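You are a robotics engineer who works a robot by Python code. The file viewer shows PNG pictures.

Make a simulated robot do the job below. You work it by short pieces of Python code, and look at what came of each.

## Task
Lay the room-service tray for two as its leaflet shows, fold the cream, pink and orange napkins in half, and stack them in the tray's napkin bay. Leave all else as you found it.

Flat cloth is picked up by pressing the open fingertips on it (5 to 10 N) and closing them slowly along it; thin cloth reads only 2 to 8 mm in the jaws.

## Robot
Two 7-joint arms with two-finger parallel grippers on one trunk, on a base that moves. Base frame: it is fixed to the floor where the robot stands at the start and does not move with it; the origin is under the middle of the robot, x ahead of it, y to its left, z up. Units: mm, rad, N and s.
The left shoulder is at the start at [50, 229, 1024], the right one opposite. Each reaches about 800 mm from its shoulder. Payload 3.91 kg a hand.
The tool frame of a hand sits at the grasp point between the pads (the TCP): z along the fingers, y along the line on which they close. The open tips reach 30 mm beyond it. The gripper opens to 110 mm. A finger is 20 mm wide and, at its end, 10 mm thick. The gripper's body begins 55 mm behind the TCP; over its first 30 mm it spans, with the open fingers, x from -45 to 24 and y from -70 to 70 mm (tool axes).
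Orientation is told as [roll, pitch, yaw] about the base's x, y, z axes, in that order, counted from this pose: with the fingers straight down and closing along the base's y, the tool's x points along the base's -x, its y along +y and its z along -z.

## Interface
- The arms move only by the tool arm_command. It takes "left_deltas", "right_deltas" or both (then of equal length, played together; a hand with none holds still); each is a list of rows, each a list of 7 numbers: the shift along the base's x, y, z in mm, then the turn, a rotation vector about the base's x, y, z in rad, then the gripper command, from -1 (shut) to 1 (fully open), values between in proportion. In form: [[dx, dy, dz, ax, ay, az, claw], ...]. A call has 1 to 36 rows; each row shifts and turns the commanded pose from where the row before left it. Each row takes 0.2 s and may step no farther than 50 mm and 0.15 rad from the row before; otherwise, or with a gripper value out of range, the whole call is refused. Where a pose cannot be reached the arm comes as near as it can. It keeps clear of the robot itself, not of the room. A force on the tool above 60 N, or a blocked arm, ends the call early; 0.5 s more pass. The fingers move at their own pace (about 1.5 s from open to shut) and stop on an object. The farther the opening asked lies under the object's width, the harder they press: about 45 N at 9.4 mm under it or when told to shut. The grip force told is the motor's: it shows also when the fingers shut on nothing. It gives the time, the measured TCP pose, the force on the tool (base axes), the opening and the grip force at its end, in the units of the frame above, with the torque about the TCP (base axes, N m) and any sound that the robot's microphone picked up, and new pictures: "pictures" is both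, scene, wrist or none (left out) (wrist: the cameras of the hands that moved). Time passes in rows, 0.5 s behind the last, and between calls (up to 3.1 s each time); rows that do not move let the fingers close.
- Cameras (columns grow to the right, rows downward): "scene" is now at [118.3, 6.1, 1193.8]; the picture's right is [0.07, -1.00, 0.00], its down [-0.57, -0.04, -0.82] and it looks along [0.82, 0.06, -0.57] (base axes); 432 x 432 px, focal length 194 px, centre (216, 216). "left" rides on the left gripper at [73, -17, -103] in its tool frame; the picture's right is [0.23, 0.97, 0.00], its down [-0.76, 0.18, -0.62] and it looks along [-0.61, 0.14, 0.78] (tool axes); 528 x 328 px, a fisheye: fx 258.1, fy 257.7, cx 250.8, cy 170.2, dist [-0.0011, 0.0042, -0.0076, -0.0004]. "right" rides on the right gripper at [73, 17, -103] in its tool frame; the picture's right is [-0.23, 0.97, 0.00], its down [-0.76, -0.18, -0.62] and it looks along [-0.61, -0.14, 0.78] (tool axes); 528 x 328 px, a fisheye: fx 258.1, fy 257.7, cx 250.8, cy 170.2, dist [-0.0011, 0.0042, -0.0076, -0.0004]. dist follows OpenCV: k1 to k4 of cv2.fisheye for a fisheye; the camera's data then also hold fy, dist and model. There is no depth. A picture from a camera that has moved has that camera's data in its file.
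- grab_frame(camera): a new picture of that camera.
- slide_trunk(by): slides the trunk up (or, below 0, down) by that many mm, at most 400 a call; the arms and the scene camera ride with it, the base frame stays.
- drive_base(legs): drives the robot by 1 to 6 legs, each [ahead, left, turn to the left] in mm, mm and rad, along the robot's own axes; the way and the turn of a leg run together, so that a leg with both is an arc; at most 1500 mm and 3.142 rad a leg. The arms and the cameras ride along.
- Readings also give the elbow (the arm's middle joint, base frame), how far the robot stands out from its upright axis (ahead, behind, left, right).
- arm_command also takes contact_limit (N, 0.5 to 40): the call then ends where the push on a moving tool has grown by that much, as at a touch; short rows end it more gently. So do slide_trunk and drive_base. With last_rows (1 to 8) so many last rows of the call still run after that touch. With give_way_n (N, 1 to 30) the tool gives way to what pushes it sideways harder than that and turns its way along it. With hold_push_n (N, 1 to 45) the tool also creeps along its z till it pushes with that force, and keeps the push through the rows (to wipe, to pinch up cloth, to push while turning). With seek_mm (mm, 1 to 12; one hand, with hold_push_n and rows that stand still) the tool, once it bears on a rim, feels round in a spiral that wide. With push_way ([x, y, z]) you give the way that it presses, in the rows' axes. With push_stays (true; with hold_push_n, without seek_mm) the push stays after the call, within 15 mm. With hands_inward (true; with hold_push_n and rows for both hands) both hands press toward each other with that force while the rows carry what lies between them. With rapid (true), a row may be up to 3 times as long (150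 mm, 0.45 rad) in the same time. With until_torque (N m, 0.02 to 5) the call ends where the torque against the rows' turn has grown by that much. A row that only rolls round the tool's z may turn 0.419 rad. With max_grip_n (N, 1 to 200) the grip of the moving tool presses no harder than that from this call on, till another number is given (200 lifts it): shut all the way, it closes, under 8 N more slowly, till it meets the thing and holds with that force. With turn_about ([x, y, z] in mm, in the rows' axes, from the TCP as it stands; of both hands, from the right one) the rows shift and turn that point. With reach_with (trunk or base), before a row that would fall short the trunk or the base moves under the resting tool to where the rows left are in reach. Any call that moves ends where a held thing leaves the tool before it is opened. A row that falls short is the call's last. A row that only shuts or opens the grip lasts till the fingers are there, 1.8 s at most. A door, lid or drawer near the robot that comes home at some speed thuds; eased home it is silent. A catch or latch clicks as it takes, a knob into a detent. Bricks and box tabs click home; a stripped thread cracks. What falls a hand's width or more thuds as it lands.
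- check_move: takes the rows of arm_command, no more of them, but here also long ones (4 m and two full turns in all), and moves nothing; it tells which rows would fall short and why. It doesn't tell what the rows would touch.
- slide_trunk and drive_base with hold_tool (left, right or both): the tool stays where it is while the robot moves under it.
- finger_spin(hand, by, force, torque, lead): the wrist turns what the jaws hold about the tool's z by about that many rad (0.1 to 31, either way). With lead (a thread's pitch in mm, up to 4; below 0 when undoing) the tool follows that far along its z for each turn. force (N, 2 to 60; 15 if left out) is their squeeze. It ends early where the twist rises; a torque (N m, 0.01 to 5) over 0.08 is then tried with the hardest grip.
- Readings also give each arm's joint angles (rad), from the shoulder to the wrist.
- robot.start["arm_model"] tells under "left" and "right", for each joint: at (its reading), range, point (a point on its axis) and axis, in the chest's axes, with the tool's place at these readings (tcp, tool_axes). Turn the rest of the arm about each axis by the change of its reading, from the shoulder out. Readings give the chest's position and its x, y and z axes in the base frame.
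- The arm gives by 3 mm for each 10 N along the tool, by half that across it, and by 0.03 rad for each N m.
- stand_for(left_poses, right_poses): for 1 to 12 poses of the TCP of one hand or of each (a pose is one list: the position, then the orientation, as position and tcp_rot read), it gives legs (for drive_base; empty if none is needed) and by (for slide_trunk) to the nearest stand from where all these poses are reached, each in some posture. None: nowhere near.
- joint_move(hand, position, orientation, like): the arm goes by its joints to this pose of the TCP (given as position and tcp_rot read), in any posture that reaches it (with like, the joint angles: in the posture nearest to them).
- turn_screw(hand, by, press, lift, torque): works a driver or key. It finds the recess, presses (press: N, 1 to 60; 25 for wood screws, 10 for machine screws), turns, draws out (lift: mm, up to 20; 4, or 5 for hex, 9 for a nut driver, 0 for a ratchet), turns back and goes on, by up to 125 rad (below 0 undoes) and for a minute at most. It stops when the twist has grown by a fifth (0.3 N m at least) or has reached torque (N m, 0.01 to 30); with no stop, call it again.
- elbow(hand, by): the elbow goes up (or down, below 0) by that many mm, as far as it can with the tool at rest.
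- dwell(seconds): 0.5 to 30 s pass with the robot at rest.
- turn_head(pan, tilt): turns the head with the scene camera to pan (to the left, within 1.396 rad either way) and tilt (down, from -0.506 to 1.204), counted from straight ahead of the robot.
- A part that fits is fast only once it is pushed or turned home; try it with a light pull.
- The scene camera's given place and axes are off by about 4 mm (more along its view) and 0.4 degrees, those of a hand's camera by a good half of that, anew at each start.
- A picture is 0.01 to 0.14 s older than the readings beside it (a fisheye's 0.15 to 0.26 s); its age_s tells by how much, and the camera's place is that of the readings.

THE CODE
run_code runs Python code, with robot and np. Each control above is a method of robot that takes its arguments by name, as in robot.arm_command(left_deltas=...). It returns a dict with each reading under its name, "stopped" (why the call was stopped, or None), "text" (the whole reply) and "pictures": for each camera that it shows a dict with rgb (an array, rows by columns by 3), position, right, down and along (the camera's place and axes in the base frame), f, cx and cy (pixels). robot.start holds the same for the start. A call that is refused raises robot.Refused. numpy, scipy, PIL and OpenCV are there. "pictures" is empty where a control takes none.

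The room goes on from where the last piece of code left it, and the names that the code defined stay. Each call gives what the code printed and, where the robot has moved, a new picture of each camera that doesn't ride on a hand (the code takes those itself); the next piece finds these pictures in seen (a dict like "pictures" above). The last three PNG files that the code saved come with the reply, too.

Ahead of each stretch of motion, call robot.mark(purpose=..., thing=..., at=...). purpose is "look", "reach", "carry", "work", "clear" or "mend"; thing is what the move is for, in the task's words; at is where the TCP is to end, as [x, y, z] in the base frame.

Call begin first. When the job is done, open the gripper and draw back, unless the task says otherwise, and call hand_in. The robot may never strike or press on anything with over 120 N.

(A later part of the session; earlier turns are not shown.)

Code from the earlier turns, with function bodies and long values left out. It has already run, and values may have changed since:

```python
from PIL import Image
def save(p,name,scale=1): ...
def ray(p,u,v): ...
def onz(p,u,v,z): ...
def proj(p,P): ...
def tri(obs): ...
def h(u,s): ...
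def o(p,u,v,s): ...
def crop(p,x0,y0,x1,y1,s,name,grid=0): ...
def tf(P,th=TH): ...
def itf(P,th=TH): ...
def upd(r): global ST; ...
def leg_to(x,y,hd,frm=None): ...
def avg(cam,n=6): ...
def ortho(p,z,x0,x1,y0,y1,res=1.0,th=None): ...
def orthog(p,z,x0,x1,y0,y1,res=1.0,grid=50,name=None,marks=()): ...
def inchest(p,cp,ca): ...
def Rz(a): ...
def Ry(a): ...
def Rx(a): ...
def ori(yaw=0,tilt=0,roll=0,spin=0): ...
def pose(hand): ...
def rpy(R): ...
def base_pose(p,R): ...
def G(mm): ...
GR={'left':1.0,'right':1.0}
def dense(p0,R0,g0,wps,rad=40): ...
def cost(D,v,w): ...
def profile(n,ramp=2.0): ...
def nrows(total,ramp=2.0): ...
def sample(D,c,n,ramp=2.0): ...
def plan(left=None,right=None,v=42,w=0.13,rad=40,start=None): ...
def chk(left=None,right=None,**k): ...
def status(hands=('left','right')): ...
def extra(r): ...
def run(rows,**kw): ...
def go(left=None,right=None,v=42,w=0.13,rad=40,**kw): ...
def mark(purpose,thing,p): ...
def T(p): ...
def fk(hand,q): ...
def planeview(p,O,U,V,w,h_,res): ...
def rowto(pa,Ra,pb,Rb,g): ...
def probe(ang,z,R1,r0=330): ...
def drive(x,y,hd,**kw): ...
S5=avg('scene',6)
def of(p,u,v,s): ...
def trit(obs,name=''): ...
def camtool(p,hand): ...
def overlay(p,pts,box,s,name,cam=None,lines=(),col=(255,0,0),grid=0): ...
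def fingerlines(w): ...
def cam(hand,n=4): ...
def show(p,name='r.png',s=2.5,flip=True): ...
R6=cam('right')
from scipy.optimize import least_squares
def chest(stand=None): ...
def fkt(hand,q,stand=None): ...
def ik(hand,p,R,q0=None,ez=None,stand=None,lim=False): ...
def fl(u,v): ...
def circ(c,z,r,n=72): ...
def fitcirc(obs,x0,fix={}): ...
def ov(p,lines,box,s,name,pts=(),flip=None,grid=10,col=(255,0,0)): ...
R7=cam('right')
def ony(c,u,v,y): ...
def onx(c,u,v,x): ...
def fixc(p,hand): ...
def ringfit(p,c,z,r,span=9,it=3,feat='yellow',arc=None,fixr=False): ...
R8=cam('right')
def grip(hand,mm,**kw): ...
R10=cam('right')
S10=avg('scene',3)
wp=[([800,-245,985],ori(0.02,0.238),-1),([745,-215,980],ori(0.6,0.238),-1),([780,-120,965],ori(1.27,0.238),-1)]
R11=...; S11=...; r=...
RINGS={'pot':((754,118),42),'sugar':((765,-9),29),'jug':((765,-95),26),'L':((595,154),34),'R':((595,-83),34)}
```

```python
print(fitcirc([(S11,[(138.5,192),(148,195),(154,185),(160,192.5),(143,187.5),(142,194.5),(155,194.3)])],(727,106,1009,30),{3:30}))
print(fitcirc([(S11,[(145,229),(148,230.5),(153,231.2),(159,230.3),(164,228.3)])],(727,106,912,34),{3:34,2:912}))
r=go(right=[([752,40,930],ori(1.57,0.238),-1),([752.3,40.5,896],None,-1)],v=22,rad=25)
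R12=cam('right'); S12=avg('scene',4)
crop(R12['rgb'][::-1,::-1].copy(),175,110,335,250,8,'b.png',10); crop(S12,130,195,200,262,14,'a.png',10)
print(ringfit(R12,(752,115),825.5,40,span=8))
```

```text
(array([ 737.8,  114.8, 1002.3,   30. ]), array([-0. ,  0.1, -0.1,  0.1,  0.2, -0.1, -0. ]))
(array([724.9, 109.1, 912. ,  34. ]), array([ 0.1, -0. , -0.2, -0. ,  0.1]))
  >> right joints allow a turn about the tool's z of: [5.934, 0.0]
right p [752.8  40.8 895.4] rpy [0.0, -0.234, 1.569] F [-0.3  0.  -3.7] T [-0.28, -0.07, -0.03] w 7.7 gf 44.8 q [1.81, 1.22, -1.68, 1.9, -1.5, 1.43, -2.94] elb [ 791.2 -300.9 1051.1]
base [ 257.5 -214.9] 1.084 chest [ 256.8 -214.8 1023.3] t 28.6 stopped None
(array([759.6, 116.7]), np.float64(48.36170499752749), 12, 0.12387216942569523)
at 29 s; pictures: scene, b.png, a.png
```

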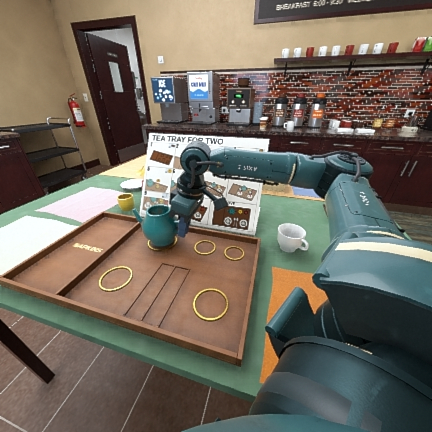

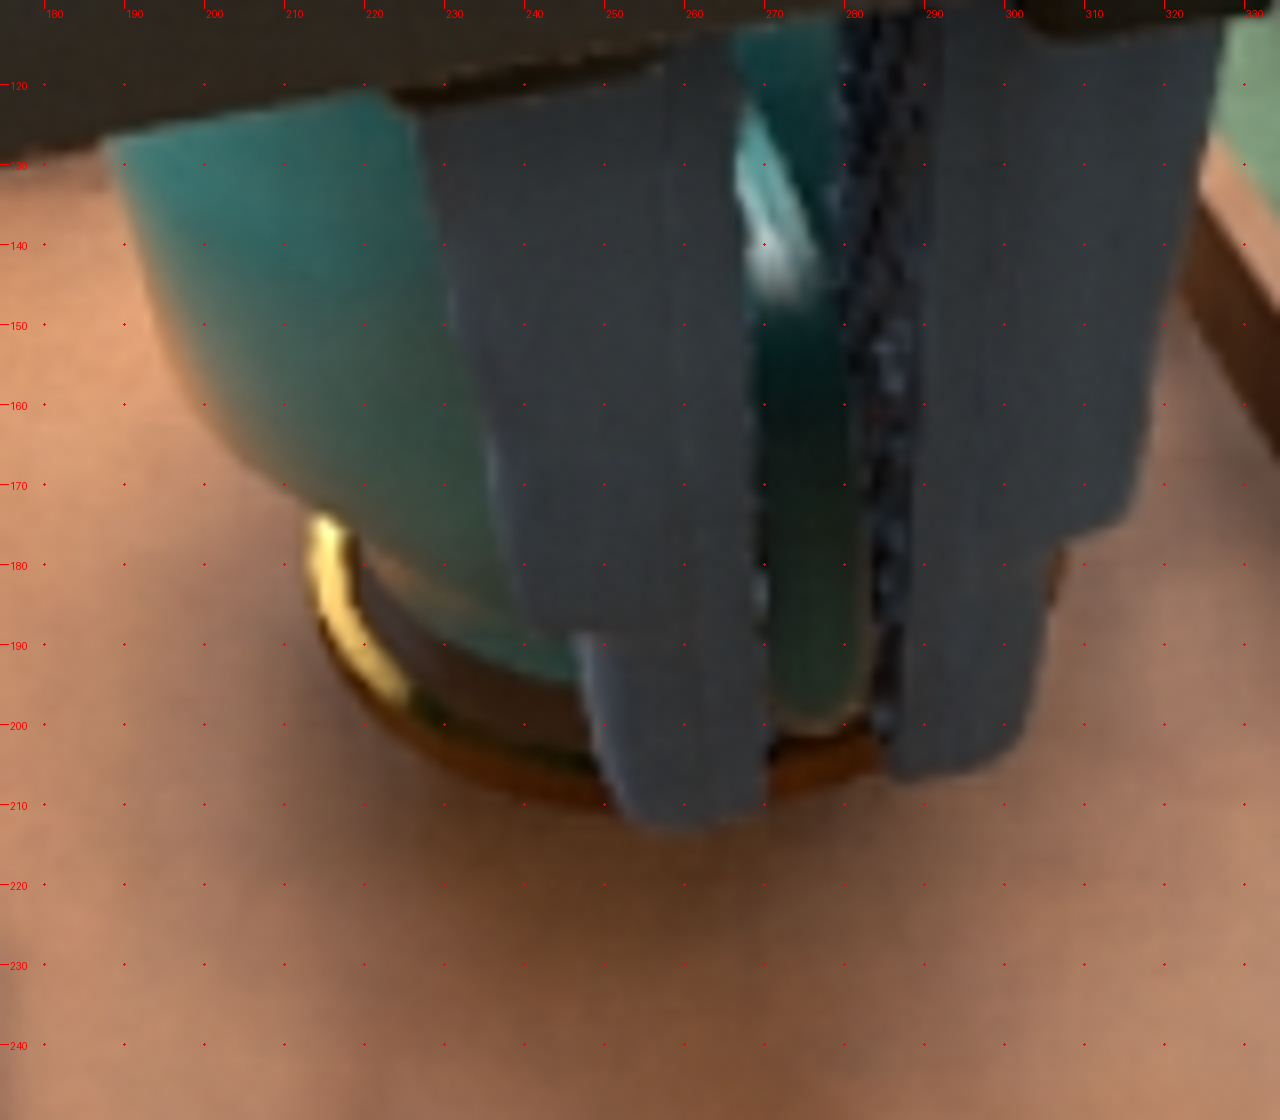

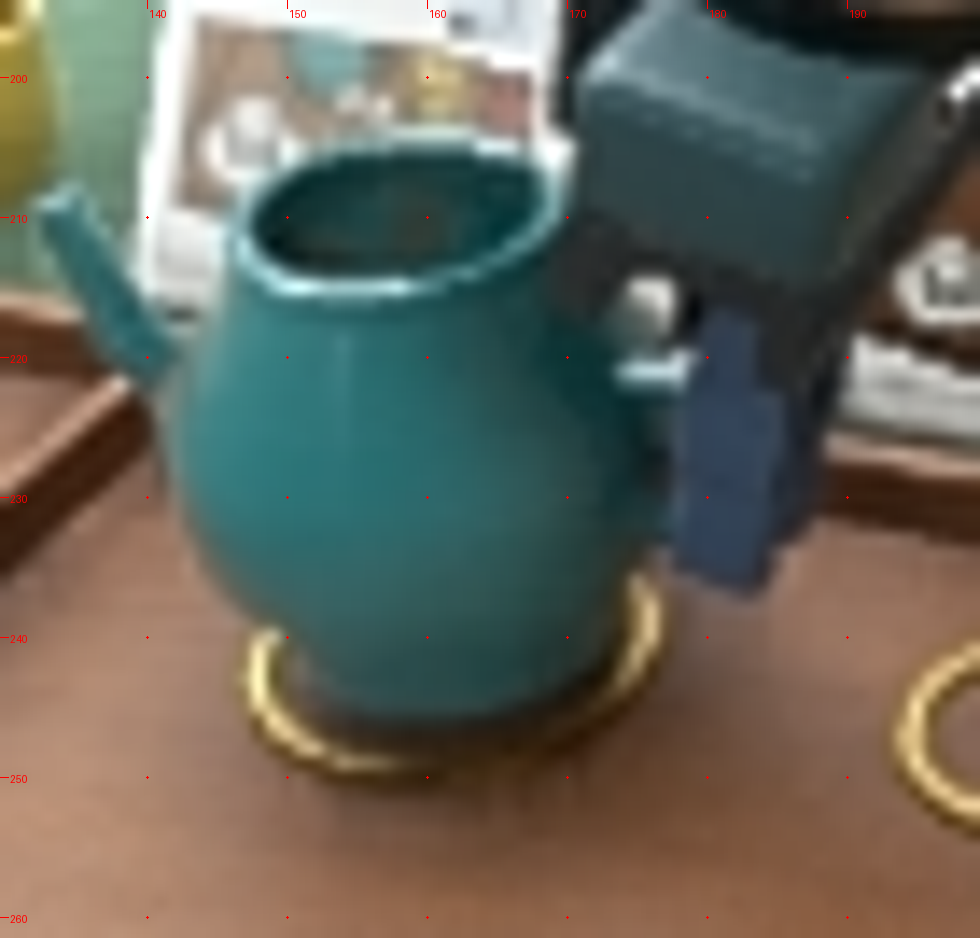

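```python
def down(hand,dist,lim=2.5,step=2.5,vec=(0,0,-1),**kw):
    n=int(np.ceil(dist/step)); d=itf(np.array(vec,float)/np.linalg.norm(vec)*dist/n)
    r=run({hand+'_deltas':[[float(d[0]),float(d[1]),float(d[2]),0,0,0,GR[hand]]]*n},contact_limit=lim,**kw); status([hand]); return r
r=down('right',18,lim=3.0,step=2.0)
R13=cam('right'); S13=avg('scene',4)
crop(R13['rgb'][::-1,::-1].copy(),175,110,335,250,6,'b.png',10); crop(S13,130,195,200,262,12,'a.png',10)
```

```text
>> right joints allow a turn about the tool's z of: [5.934, 0.0]
  >> stopped in row 7 (right hand): the force on the tool changed by as much as was asked; the commanded pose now lies on the row's line, as far along as the tool got
STOPPED stopped in row 7 (right hand): the force on the tool changed by as much as was asked; the commanded pose now lies on the row's line, as far along as the tool got
right p [752.6  40.5 886.2] rpy [0.002, -0.237, 1.569] F [-0.5  0.1 -2.2] T [-0.21, -0.04, -0.02] w 7.7 gf 44.5 q [1.79, 1.22, -1.68, 1.9, -1.51, 1.41, -2.94] elb [ 790.8 -301.6 1048. ]
base [ 257.5 -214.9] 1.084 chest [ 256.6 -214.8 1023.3] t 30.5 stopped stopped in row 7 (right hand): the force on the tool changed by as much as was asked; the commanded pose now lies on the row's line, as far along as the tool got
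at 30 s; pictures: scene, b.png, a.png
```

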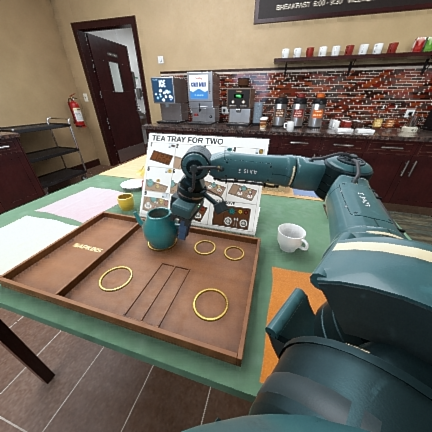

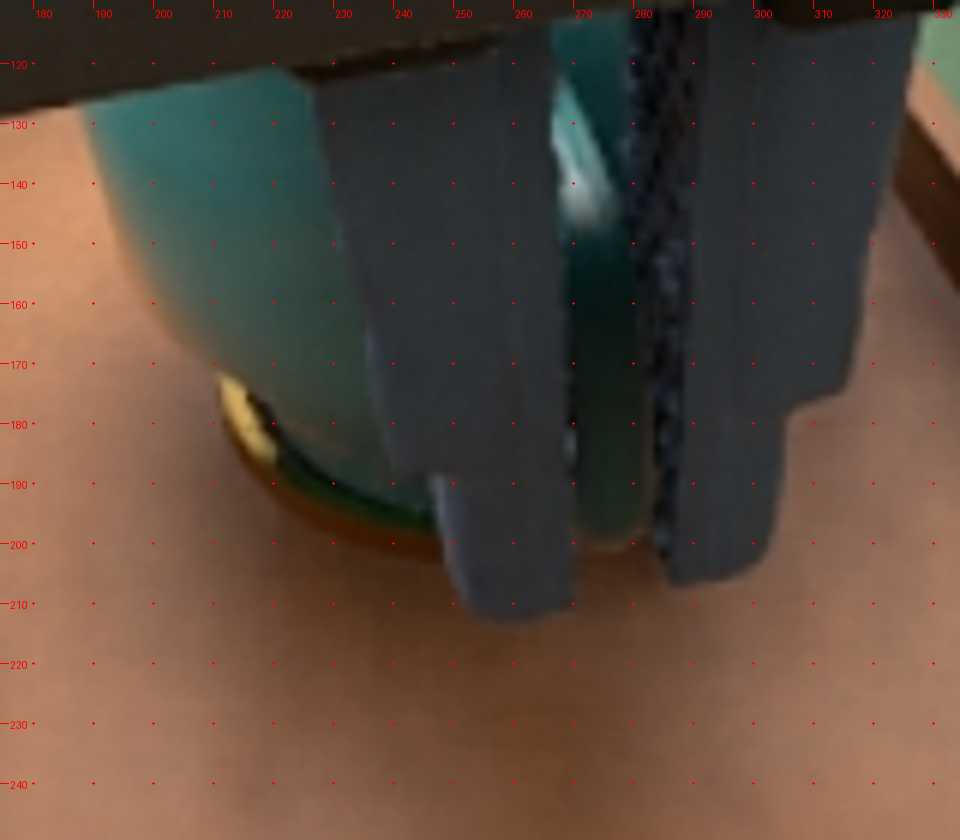

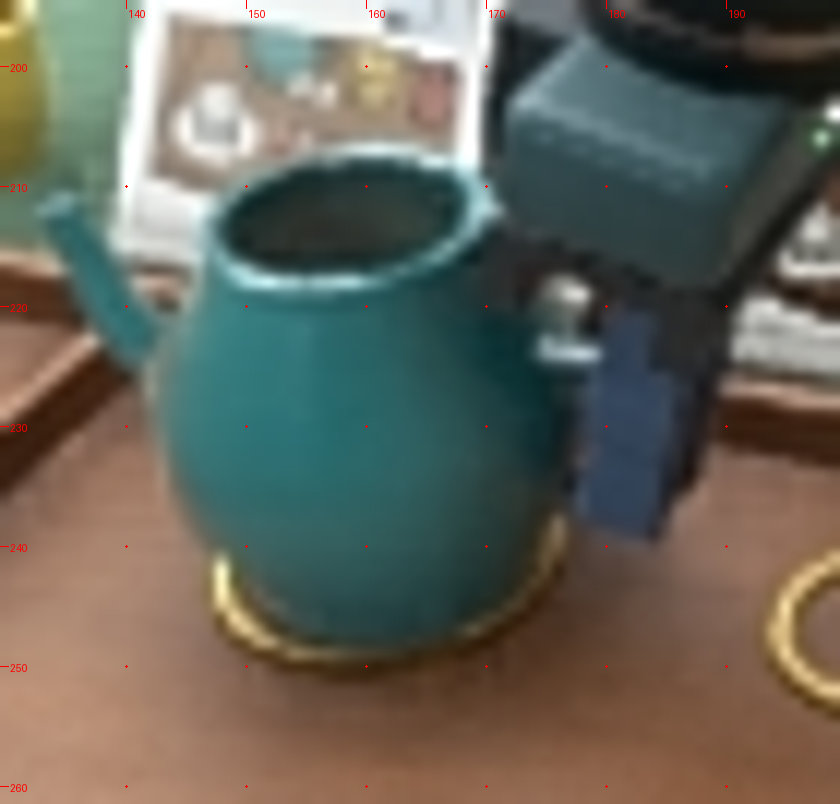

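```python
r=run({'right_deltas':[[0,0,-0.8,0,0,0,-1],[0,0,-0.8,0,0,0,-1],[0,0,0,0,0,0,-1],[0,0,0,0,0,0,-1]]}); status(['right'])
R13=cam('right')
crop(R13['rgb'][::-1,::-1].copy(),195,150,315,220,10,'b.png',10)
```

```text
>> right joints allow a turn about the tool's z of: [5.934, 0.0]
right p [752.6  40.4 886.1] rpy [0.001, -0.239, 1.569] F [-0.2 -0.1 -0.3] T [-0.13, -0.03, -0.03] w 7.7 gf 45.2 q [1.79, 1.23, -1.68, 1.9, -1.51, 1.4, -2.94] elb [ 791.7 -302.1 1048. ]
base [ 257.5 -214.9] 1.084 chest [ 256.6 -214.9 1023.3] t 31.4 stopped None
at 31 s; pictures: scene, b.png
```

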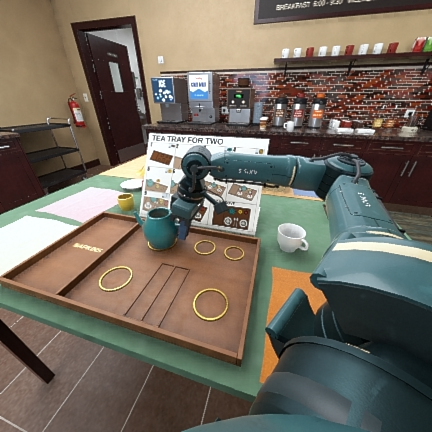

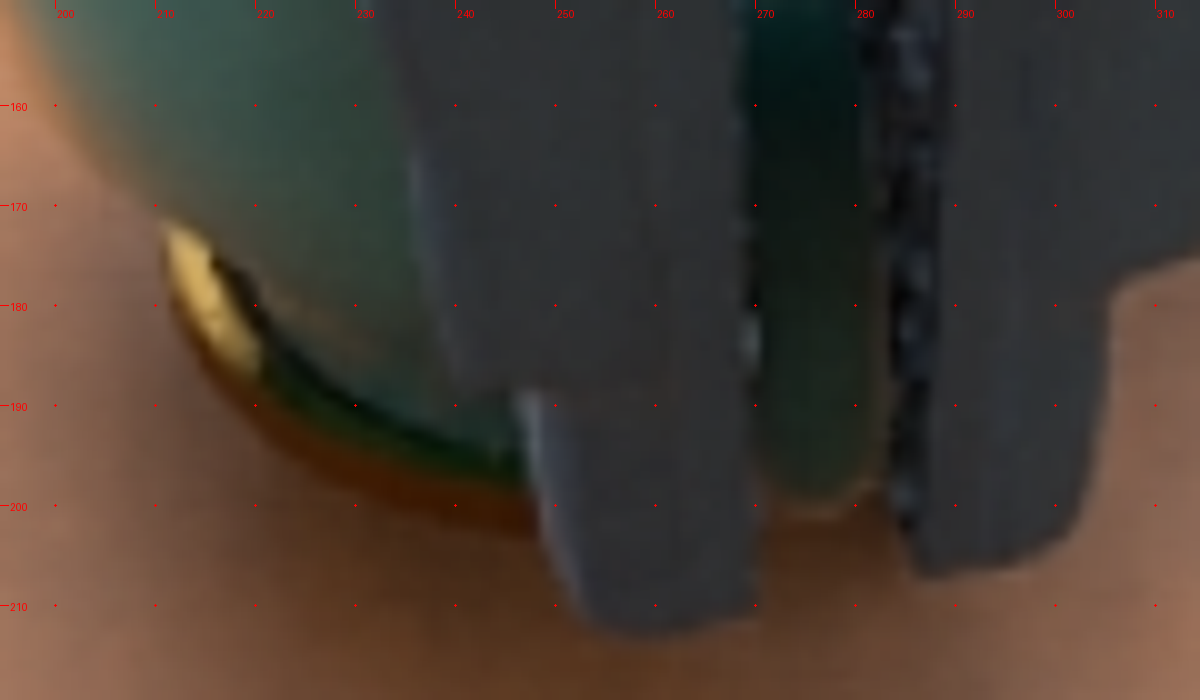

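```python
mark('clear','the teapot',[745,10,960])
r=grip('right',34)
def fcrop(p,box,s,name,grid=10): crop(p['rgb'][::-1,::-1].copy(),*box,s,name,grid)
def sheet(items,name):
    ims=[]
    for p,box,s in items:
        (fcrop if p.get('model')=='fisheye' else lambda p,b,s,n:crop(p,*b,s,n,10))(p,box,s,'_t.png'); ims.append(Image.open('_t.png').copy())
    W=sum(i.width for i in ims)+6*len(ims); H=max(i.height for i in ims); out=Image.new('RGB',(W,H)); x=0
    for i in ims: out.paste(i,(x,0)); x+=i.width+6
    out.save(name)
import os
sheet([(R10,(432,145,487,200),12),(R8,(462,88,517,143),12)],'a.png')
sheet([(R10,(92,180,147,235),12),(R8,(52,125,107,180),12)],'b.png')
os.remove('_t.png')
```

```text
>> right joints allow a turn about the tool's z of: [5.934, 0.0]
right p [752.6  40.7 884.1] rpy [0.0, -0.239, 1.569] F [-0.6 -0.1 -0.3] T [0.03, -0.09, -0.03] w 33.8 gf 0.0 q [1.79, 1.23, -1.68, 1.91, -1.52, 1.4, -2.94] elb [ 791.7 -302.1 1048. ]
base [ 257.5 -214.9] 1.084 chest [ 256.6 -214.9 1023.3] t 32.2 stopped None
at 32 s; pictures: scene, a.png, b.png
```

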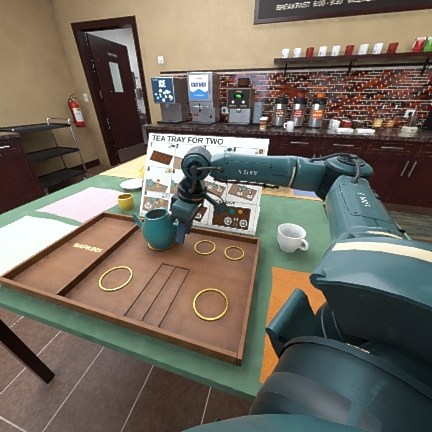

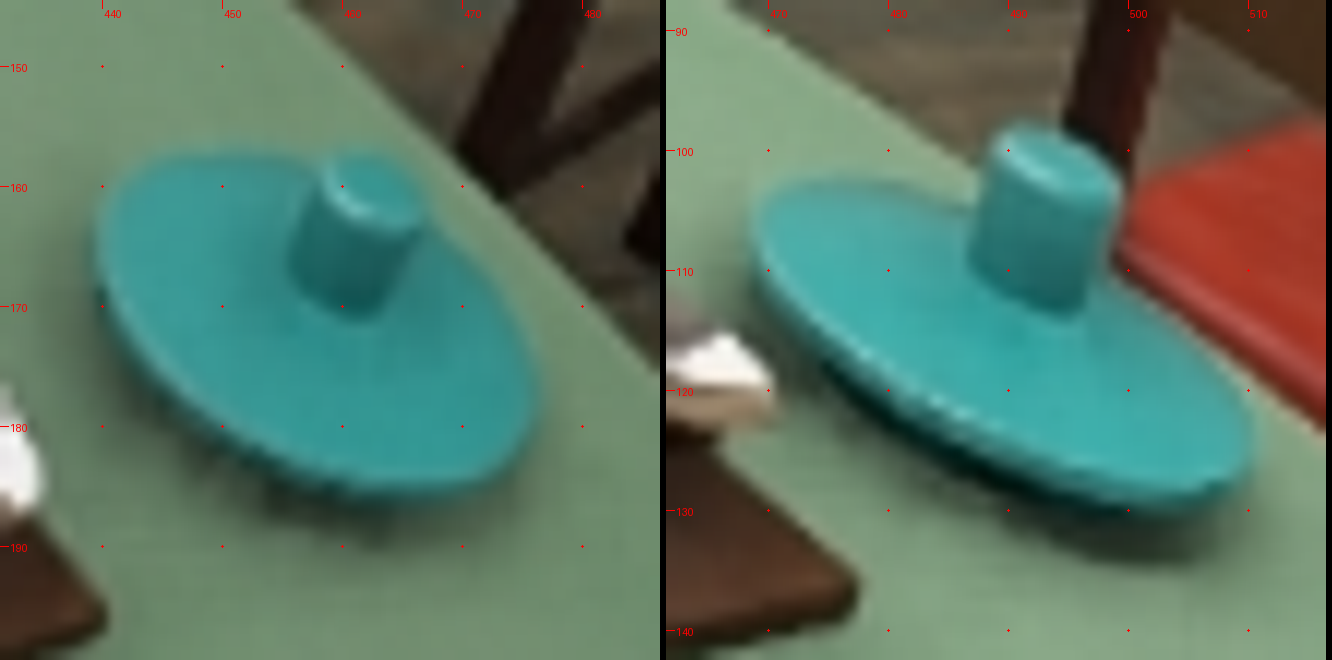

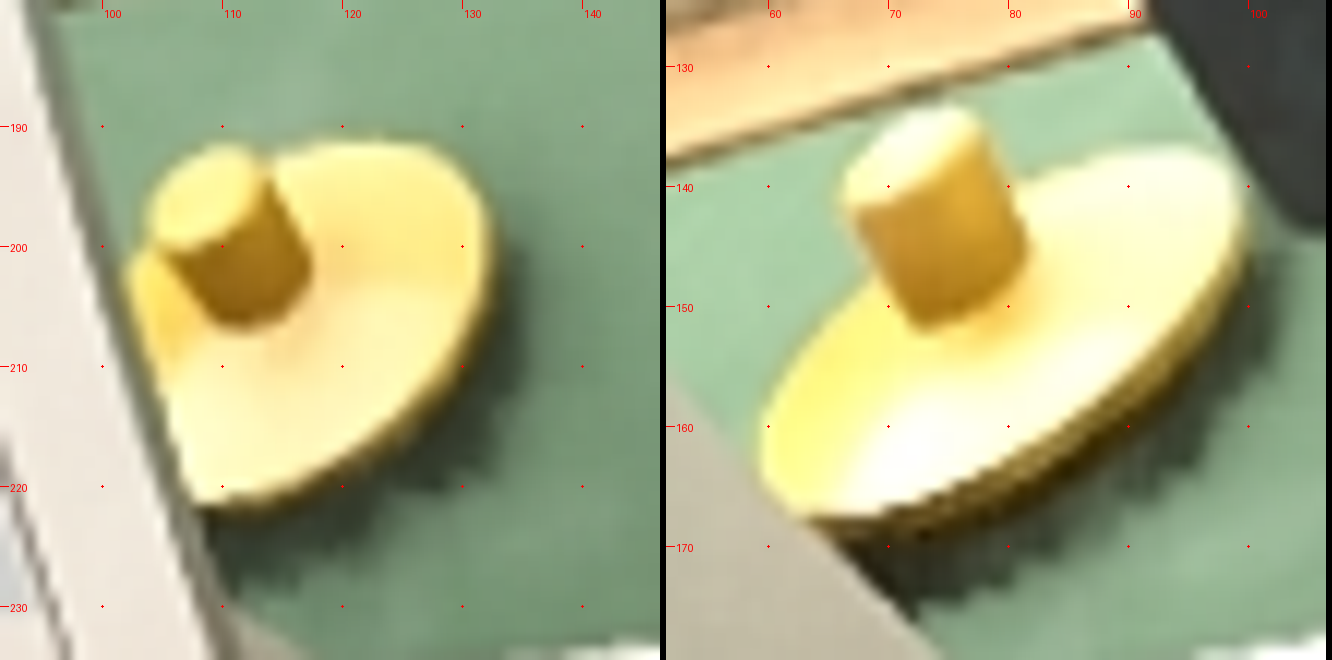

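```python
trit([(R10,*fl(462.4,160.4)),(R8,*fl(493.9,101))],'pot knob top')
print(fitcirc([(R10,[fl(*q) for q in[(439.5,165),(443,158.3),(450,157),(441,172),(447,179),(455,183.5),(464,185),(473,183),(476.3,177),(473,169)]]),(R8,[fl(*q) for q in[(468.5,106),(472,102.5),(480,103),(472,113),(480,119.5),(490,125),(500,128.5),(508,127),(510.3,123),(505,115)]])],(1050,-560,825,32)))
trit([(R10,*fl(108.3,196)),(R8,*fl(71.7,137.6))],'sugar knob top')
print(fitcirc([(R10,[fl(*q) for q in[(122,191.2),(129,193),(131.8,200),(129,209),(121,217),(111,221)]]),(R8,[fl(*q) for q in[(92,136.6),(98,138.5),(99.3,143),(93,152),(83,161),(70,167),(61,165.5),(59.3,160),(64,152)]])],(1110,-30,825,30)))
```

```text
pot knob top [1048.1 -553.6  845.1] [[0.2, 0.2], [-0.3, -0.2]]
(array([1047.4, -553. ,  824.8,   34.5]), array([ 0.6,  0.1,  0.1, -0.4, -0.7, -0.4,  0.5,  0.4, -0.5, -0.4,  0.2,  0.1,  0.2, -0.3, -0.3, -0.3, -0.4,  1.1, -0.2, -0.7]))
sugar knob top [1115.5  -27.1  839.6] [[-0.1, 0.1], [0.2, -0.1]]
(array([1113.7,  -29.1,  820.7,   30. ]), array([ 0.1, -0.1,  0.4,  0. , -0.1, -0.1, -0.1,  0. , -0.3,  0.4, -0.2, -0.3,  0.4, -0.2, -0.1]))
at 32 s; pictures: none, as the robot has not moved
```

```python
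def tcp_for(pt,R,frm_tip=0): return np.array(pt,float)-R[:,2]*(30-frm_tip)
Rl=ori(-0.7,0.33); g_=tcp_for([1048,-553,839],Rl,4); pre=g_-Rl[:,2]*45
wp=[([750,18,935],ori(1.55,0.24),G(34)),([760,-90,965],ori(1.0,0.26),G(40)),([880,-380,970],ori(-0.2,0.3),G(45)),(pre,Rl,G(45))]
print(g_,chk(right=wp+[(g_,Rl)]))
mark('reach',"the teapot's lid",g_)
r=go(right=wp,rad=60)
R14=cam('right'); show(R14)
fcrop(R14,(200,130,350,290),6,'a.png')
```

```text
[1041.6 -547.6  863.6] (24, 'every row is in reach')
  >> right joints allow a turn about the tool's z of: [5.411, -0.524]
right p [1029.8 -538.9  906.5] rpy [0.004, -0.328, -0.694] F [-0.   0.1 -0.2] T [-0.04, 0.02, 0.0] w 43.4 gf 0.0 q [1.4, 2.02, -1.32, 1.03, -1.78, 1.46, -2.34] elb [ 684.1 -512.3 1051. ]
base [ 257.5 -214.9] 1.084 chest [ 256.8 -214.6 1025.8] t 37.5 stopped None
at 38 s; pictures: scene, r.png, a.png
```

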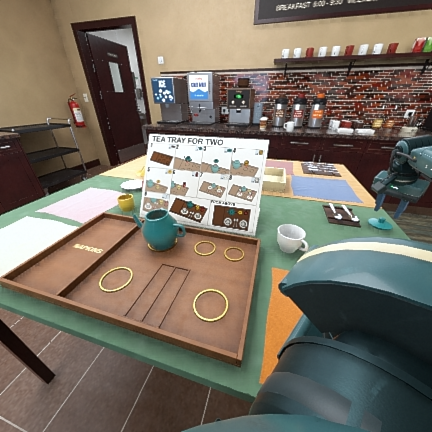

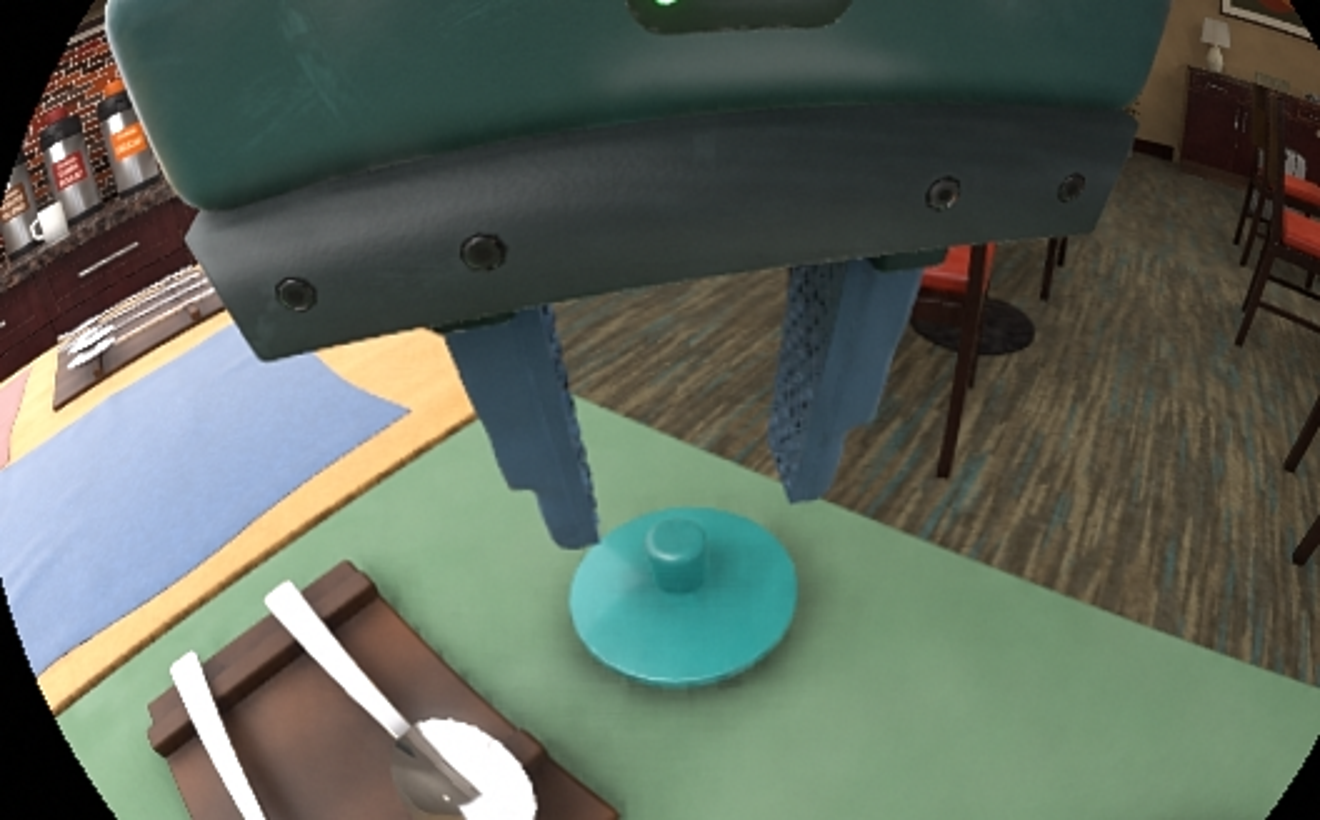

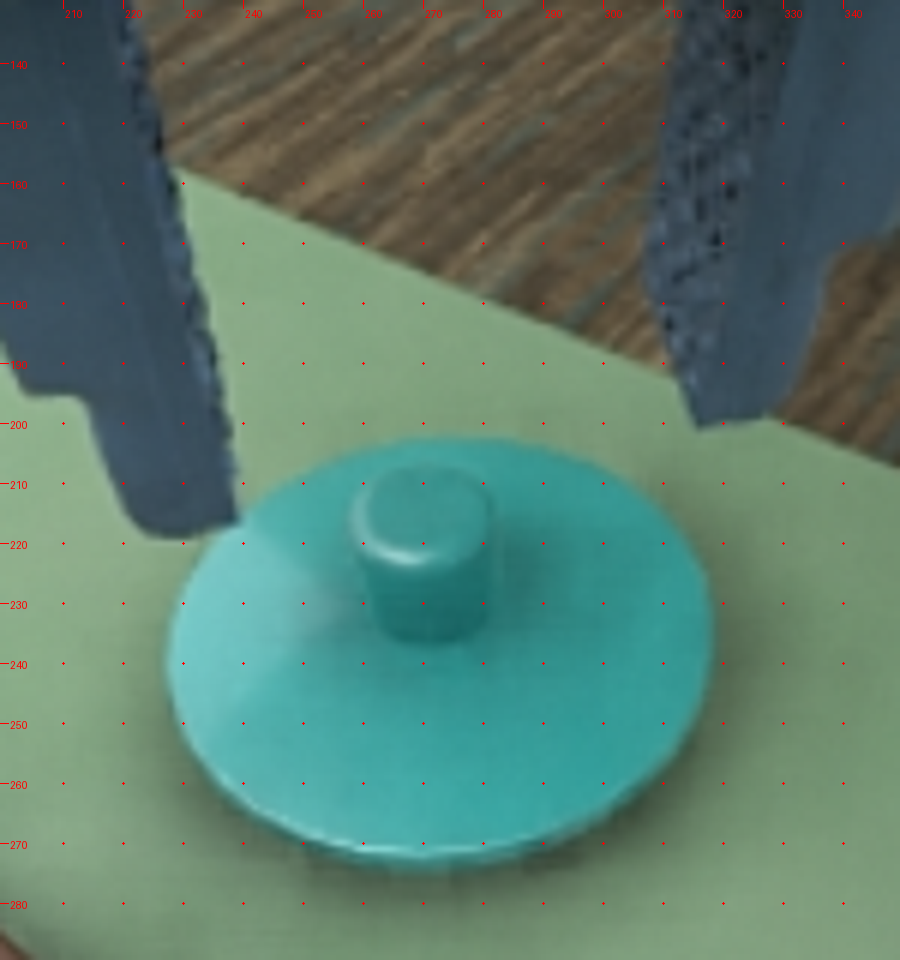

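```python
lo=(R14,[fl(*q) for q in[(227.3,240),(232,222),(250,208),(275,202.2),(300,207.5),(314,220),(318.3,234),(313,251),(297,265),(270,271.5),(245,266),(232,254)]])
for z in (821,824,827,830): print(fitcirc([lo],(1048,-553,824,34),{2:z}))
l10=(R10,[fl(*q) for q in[(439.5,165),(443,158.3),(450,157),(441,172),(447,179),(455,183.5),(464,185),(473,183),(476.3,177),(473,169)]])
print(fitcirc([lo,l10],(1048,-553,824,34)))
kt=(R14,[fl(*q) for q in[(258,216),(269.5,207),(281.5,214),(270,223.5),(262,209),(278,221)]])
for z in (841,844,847,850): print('top',fitcirc([kt],(1048,-553,844,7),{2:z})[0])
kb=(R14,[fl(*q) for q in[(261.5,230),(265,235),(271,237),(278,235),(281.5,229)]])
for z in (827,830,833,836): print('base',fitcirc([kb],(1048,-553,844,7),{2:z})[0])
```

```text
(array([1052.8, -557. ,  821. ,   36.2]), array([ 0.1, -0.5,  0.3,  0.2, -0. ,  0. , -0.1, -0.1,  0. ,  0.3, -0.2,  0.1]))
(array([1051.1, -555.2,  824. ,   35.5]), array([ 0.1, -0.5,  0.3,  0.2, -0. ,  0. , -0.1, -0.1,  0. ,  0.3, -0.2,  0.1]))
(array([1049.3, -553.4,  827. ,   34.8]), array([ 0.1, -0.5,  0.3,  0.2, -0. ,  0. , -0.1, -0.1,  0. ,  0.3, -0.2,  0.1]))
(array([1047.6, -551.6,  830. ,   34.1]), array([ 0.1, -0.5,  0.3,  0.2, -0. ,  0. , -0.1, -0.1,  0. ,  0.3, -0.2,  0.1]))
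(array([1051.5, -556. ,  822.7,   35.7]), array([-0.3, -1. , -0.1, -0. , -0.1,  0.1,  0.1,  0.2,  0.3,  0.4, -0.3, -0.2,  1.7,  1.6,  1.2,  0.1, -0.7, -0.7, -0.1, -0.5, -0.9, -0.2]))
top [1053.6 -557.7  841.     8.8]
top [1051.6 -555.6  844.     8.6]
top [1049.6 -553.6  847.     8.4]
top [1047.5 -551.5  850.     8.2]
base [1052.1 -556.2  827.     7.7]
base [1050.3 -554.4  830.     7.6]
base [1048.5 -552.5  833.     7.4]
base [1046.7 -550.6  836.     7.3]
at 38 s; pictures: none, as the robot has not moved
```

```python
g_=tcp_for([1051.5,-555.5,832.5],Rl,0)
r=go(right=[(g_,Rl,G(32))],v=20,contact_limit=3)
if r['stopped']: r=run({'right_deltas':[[0,0,1.5,0,0,0,GR['right']]]})
R15=cam('right'); fcrop(R15,(190,110,360,290),4,'a.png')
r=grip('right',None,max_grip_n=25)
R16=cam('right'); fcrop(R16,(190,110,360,290),4,'b.png')
```

```text
>> right joints allow a turn about the tool's z of: [5.411, -0.524]
  >> stopped in row 5 (right hand): the force on the tool changed by as much as was asked; the commanded pose now lies on the row's line, as far along as the tool got
STOPPED stopped in row 5 (right hand): the force on the tool changed by as much as was asked; the commanded pose now lies on the row's line, as far along as the tool got
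right p [1042.3 -547.8  866.9] rpy [0.0, -0.332, -0.702] F [-0.2  0.3  0.5] T [-0.01, 0.0, 0.01] w 33.3 gf 0.6 q [1.45, 1.97, -1.46, 0.93, -1.76, 1.36, -2.37] elb [ 693.8 -503.7 1037.9]
base [ 257.5 -214.9] 1.084 chest [ 256.6 -214.8 1024. ] t 40.2 stopped stopped in row 5 (right hand): the force on the tool changed by as much as was asked; the commanded pose now lies on the row's line, as far along as the tool got
  >> right joints allow a turn about the tool's z of: [5.411, -0.524]
  >> right joints allow a turn about the tool's z of: [5.411, -0.524]
right p [1042.3 -547.7  868.4] rpy [0.0, -0.332, -0.702] F [ 0.   0.1 -0.4] T [-0.03, 0.0, 0.01] w 16.2 gf 22.2 q [1.45, 1.97, -1.46, 0.94, -1.76, 1.36, -2.37] elb [ 694.1 -503.7 1039. ]
base [ 257.5 -214.9] 1.084 chest [ 256.6 -214.8 1024. ] t 41.9 stopped None
at 42 s; pictures: scene, a.png, b.png
```

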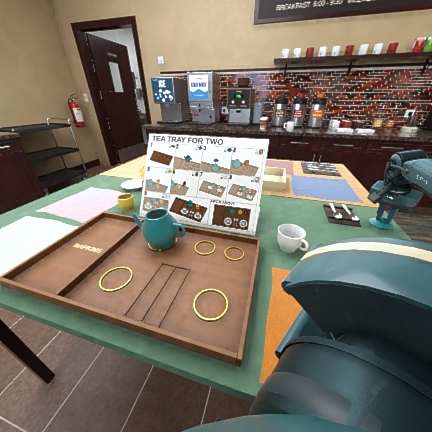

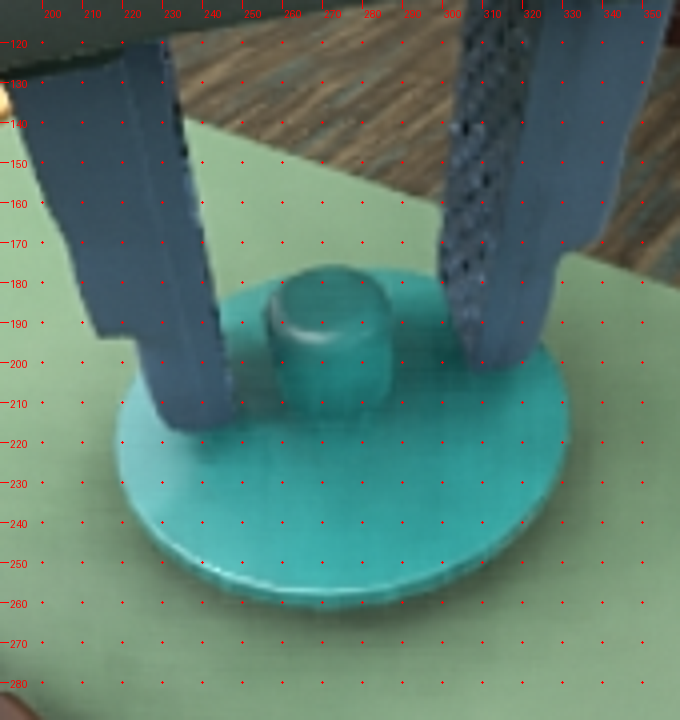

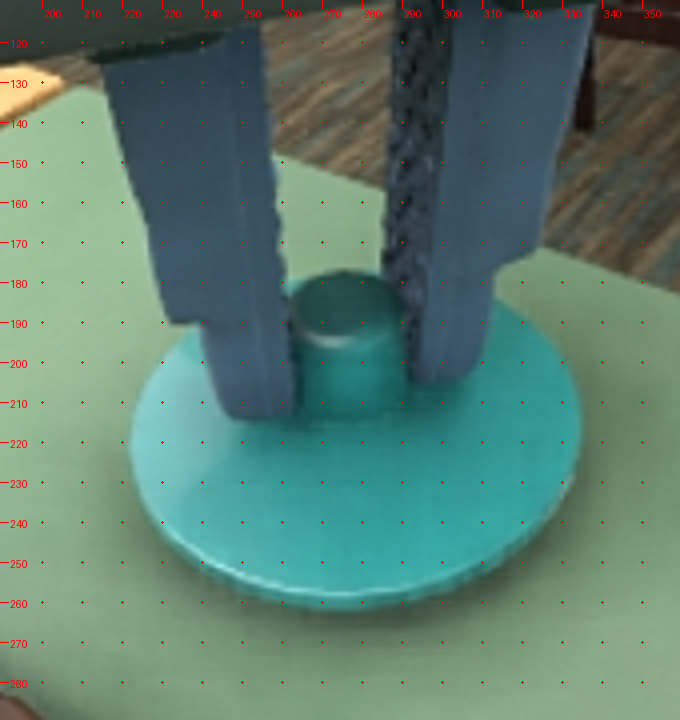

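```python
lo=(R16,[fl(*q) for q in[(222.3,221),(226,206),(234,196.5),(320,189),(330,200),(334.7,216),(330,233),(315,247),(295,255.5),(274,258),(250,254),(233,243.5)]])
for z in (829,831,833): print(fitcirc([lo],(1050,-555,831,34),{2:z}))
X,_=fitcirc([lo],(1050,-555,831,34),{2:831.5}); P,R=pose('right'); LIDT=R.T@(X[:3]-P); print('lid in tool',LIDT,X)
Rp=ori(0.7,0.332); pp=np.array([752.5,115,923+45])-Rp@LIDT
wp=[([1035,-542,915],Rl,-1),([880,-380,990],ori(-0.2,0.332),-1),([745,-60,1020],ori(0.5,0.332),-1),(pp,Rp,-1)]
print(pp,chk(right=wp))
mark('carry',"the teapot's lid",pp-[0,0,45])
r=go(right=wp,rad=60,v=38)
R17=cam('right'); show(R17); fcrop(R17,(190,150,360,328),6,'a.png')
```

```text
(array([1045.8, -553.3,  829. ,   34.1]), array([-0.4, -0.2,  0.6,  0. ,  0.3, -0.1, -0.7,  0.1,  0.5,  0.5, -0.1, -0.2]))
(array([1044.6, -551.8,  831. ,   33.5]), array([-0.4, -0.2,  0.6,  0.1,  0.3, -0.1, -0.7,  0.1,  0.5,  0.5, -0.1, -0.2]))
(array([1043.3, -550.3,  833. ,   32.8]), array([-0.4, -0.2,  0.6,  0.1,  0.3, -0.1, -0.7,  0.1,  0.5,  0.5, -0.1, -0.2]))
lid in tool [ 8.3 -1.6 36.2] [1044.2 -551.5  831.5   33.3]
[ 748.5  113.7 1004.9] (22, 'every row is in reach')
  >> right joints allow a turn about the tool's z of: [5.061, -0.873]
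right p [ 748.5  114.2 1004.5] rpy [-0.009, -0.332, 0.697] F [ 0.2 -0.  -0.6] T [-0.0, 0.04, -0.01] w 16.0 gf 21.5 q [-0.67, 2.43, 0.79, 1.65, -1.24, 1.3, -2.06] elb [ 728.1 -222.9 1207.1]
base [ 257.5 -214.9] 1.084 chest [ 256.6 -214.9 1023.9] t 47.0 stopped None
at 47 s; pictures: scene, r.png, a.png
```

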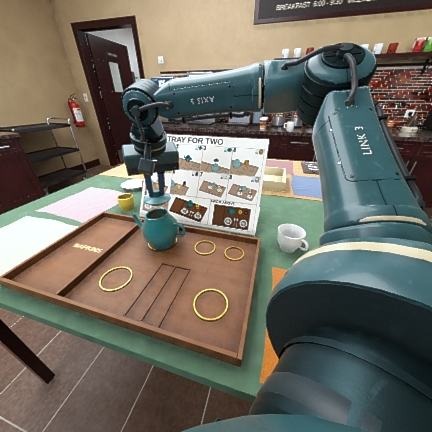

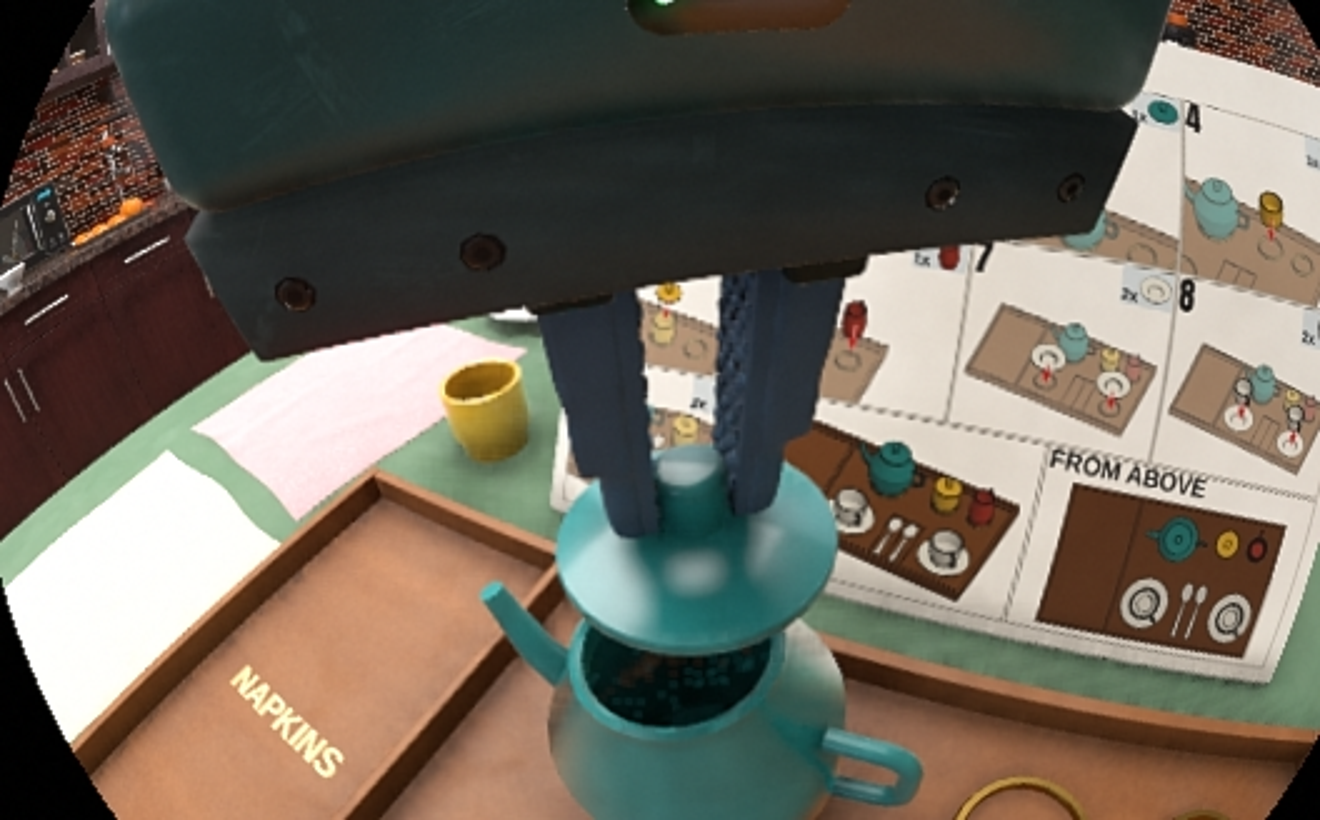

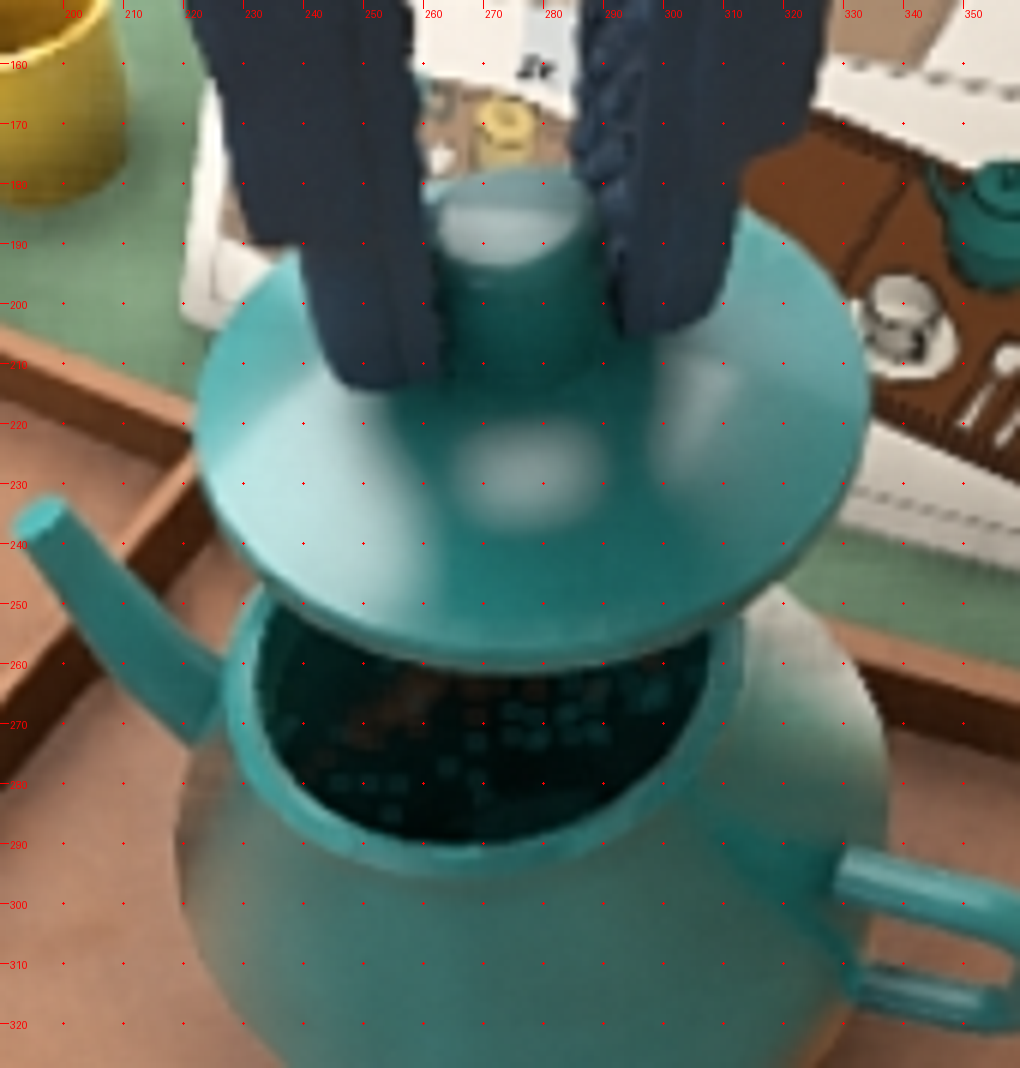

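```python
mi=(R17,[fl(*q) for q in[(234,253),(231.7,263),(234,273),(242,283),(253,288.5),(266,290.3),(281,287.5),(295,279.5),(304,269),(307.7,258)]])
mo=(R17,[fl(*q) for q in[(230,252),(227,263),(229,275),(238,286.5),(251,293.5),(266,295.8),(283,292.5),(298,283.5),(309,270.5),(313.3,258)]])
for z in (917,920,923,926): print('in',fitcirc([mi],(752,115,920,28),{2:z})[0],'out',fitcirc([mo],(752,115,920,32),{2:z})[0])
P,R=pose('right'); print('lid',P+R@LIDT)
print(ringfit(R17,(761,-14),825.5,28,span=10))
S17=avg('scene',4); crop(S17,130,180,200,255,12,'a.png',10)
```

```text
in [748.  124.9 917.   27.8] out [747.7 124.6 917.   31.4]
in [746.3 123.7 920.   27.2] out [746.  123.4 920.   30.8]
in [744.6 122.5 923.   26.7] out [744.3 122.2 923.   30.3]
in [742.9 121.3 926.   26.2] out [742.6 121.  926.   29.7]
lid [752.7 115.2 967.6]
(array([758.9, -12.6]), np.float64(28.93978561096385), 20, 0.050247643935017905)
at 47 s; pictures: a.png
```

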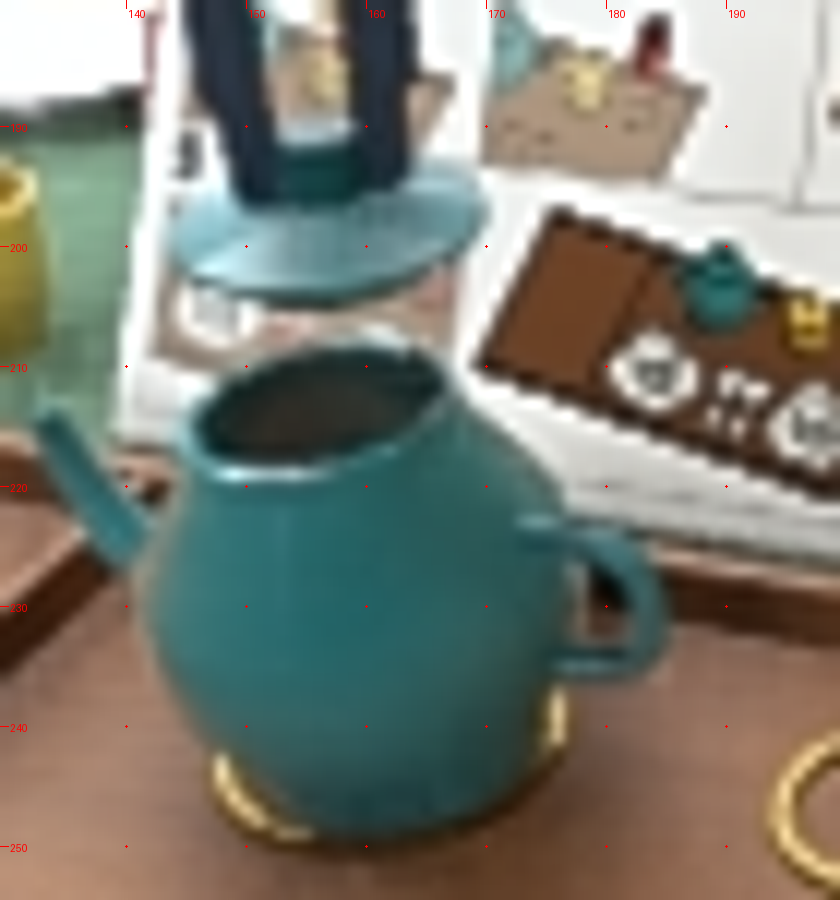

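```python
def circ3(c,n,r,N=72):
    n=np.array(n,float); n/=np.linalg.norm(n); a=np.cross([0,1,0],n); a/=np.linalg.norm(a); b=np.cross(n,a)
    t=np.linspace(0,2*np.pi,N+1); return np.array(c)+r*np.cos(t)[:,None]*a+r*np.sin(t)[:,None]*b
def resid(p,L,pts):
    uv=proj(T(p),L); e=[]
    for q in pts:
        d=np.linalg.norm(uv-q,axis=1); i=min(np.argmin(d),len(uv)-2); t=uv[i+1]-uv[i]; t/=np.linalg.norm(t); e.append((np.array(q)-uv[i])@np.array([t[1],-t[0]]))
    return e
def fit3(p,pts,c0,z):
    s=least_squares(lambda x:resid(p,circ3([x[0],x[1],z],[x[3],x[4],1],x[2],720),pts),[c0[0],c0[1],c0[2],1e-3,1e-3],diff_step=None,x_scale=[1,1,1,.01,.01],jac='3-point')
    return np.round(s.x,3).tolist(),np.round(s.fun,1)
print(fit3(R17,mi[1],(746,123,27),920)); print(fit3(R17,mo[1],(746,123,31),920))
sheet([(S13,(130,200,190,255),11),(S17,(130,200,190,255),11)],'a.png')
sheet([(S12,(130,197,190,255),11),(S11,(120,177,180,235),11)],'b.png')
```

```text
([747.023, 123.788, 28.084, -0.032, 0.109], array([ 0.1, -0.1,  0.1,  0. ,  0. , -0.1, -0. ,  0.1, -0. , -0. ]))
([747.216, 123.846, 32.038, -0.063, 0.118], array([ 0.2, -0.2, -0.2,  0.3,  0.1, -0.2, -0.2,  0.2,  0.1, -0.1]))
at 47 s; pictures: a.png, _t.png, b.png
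```

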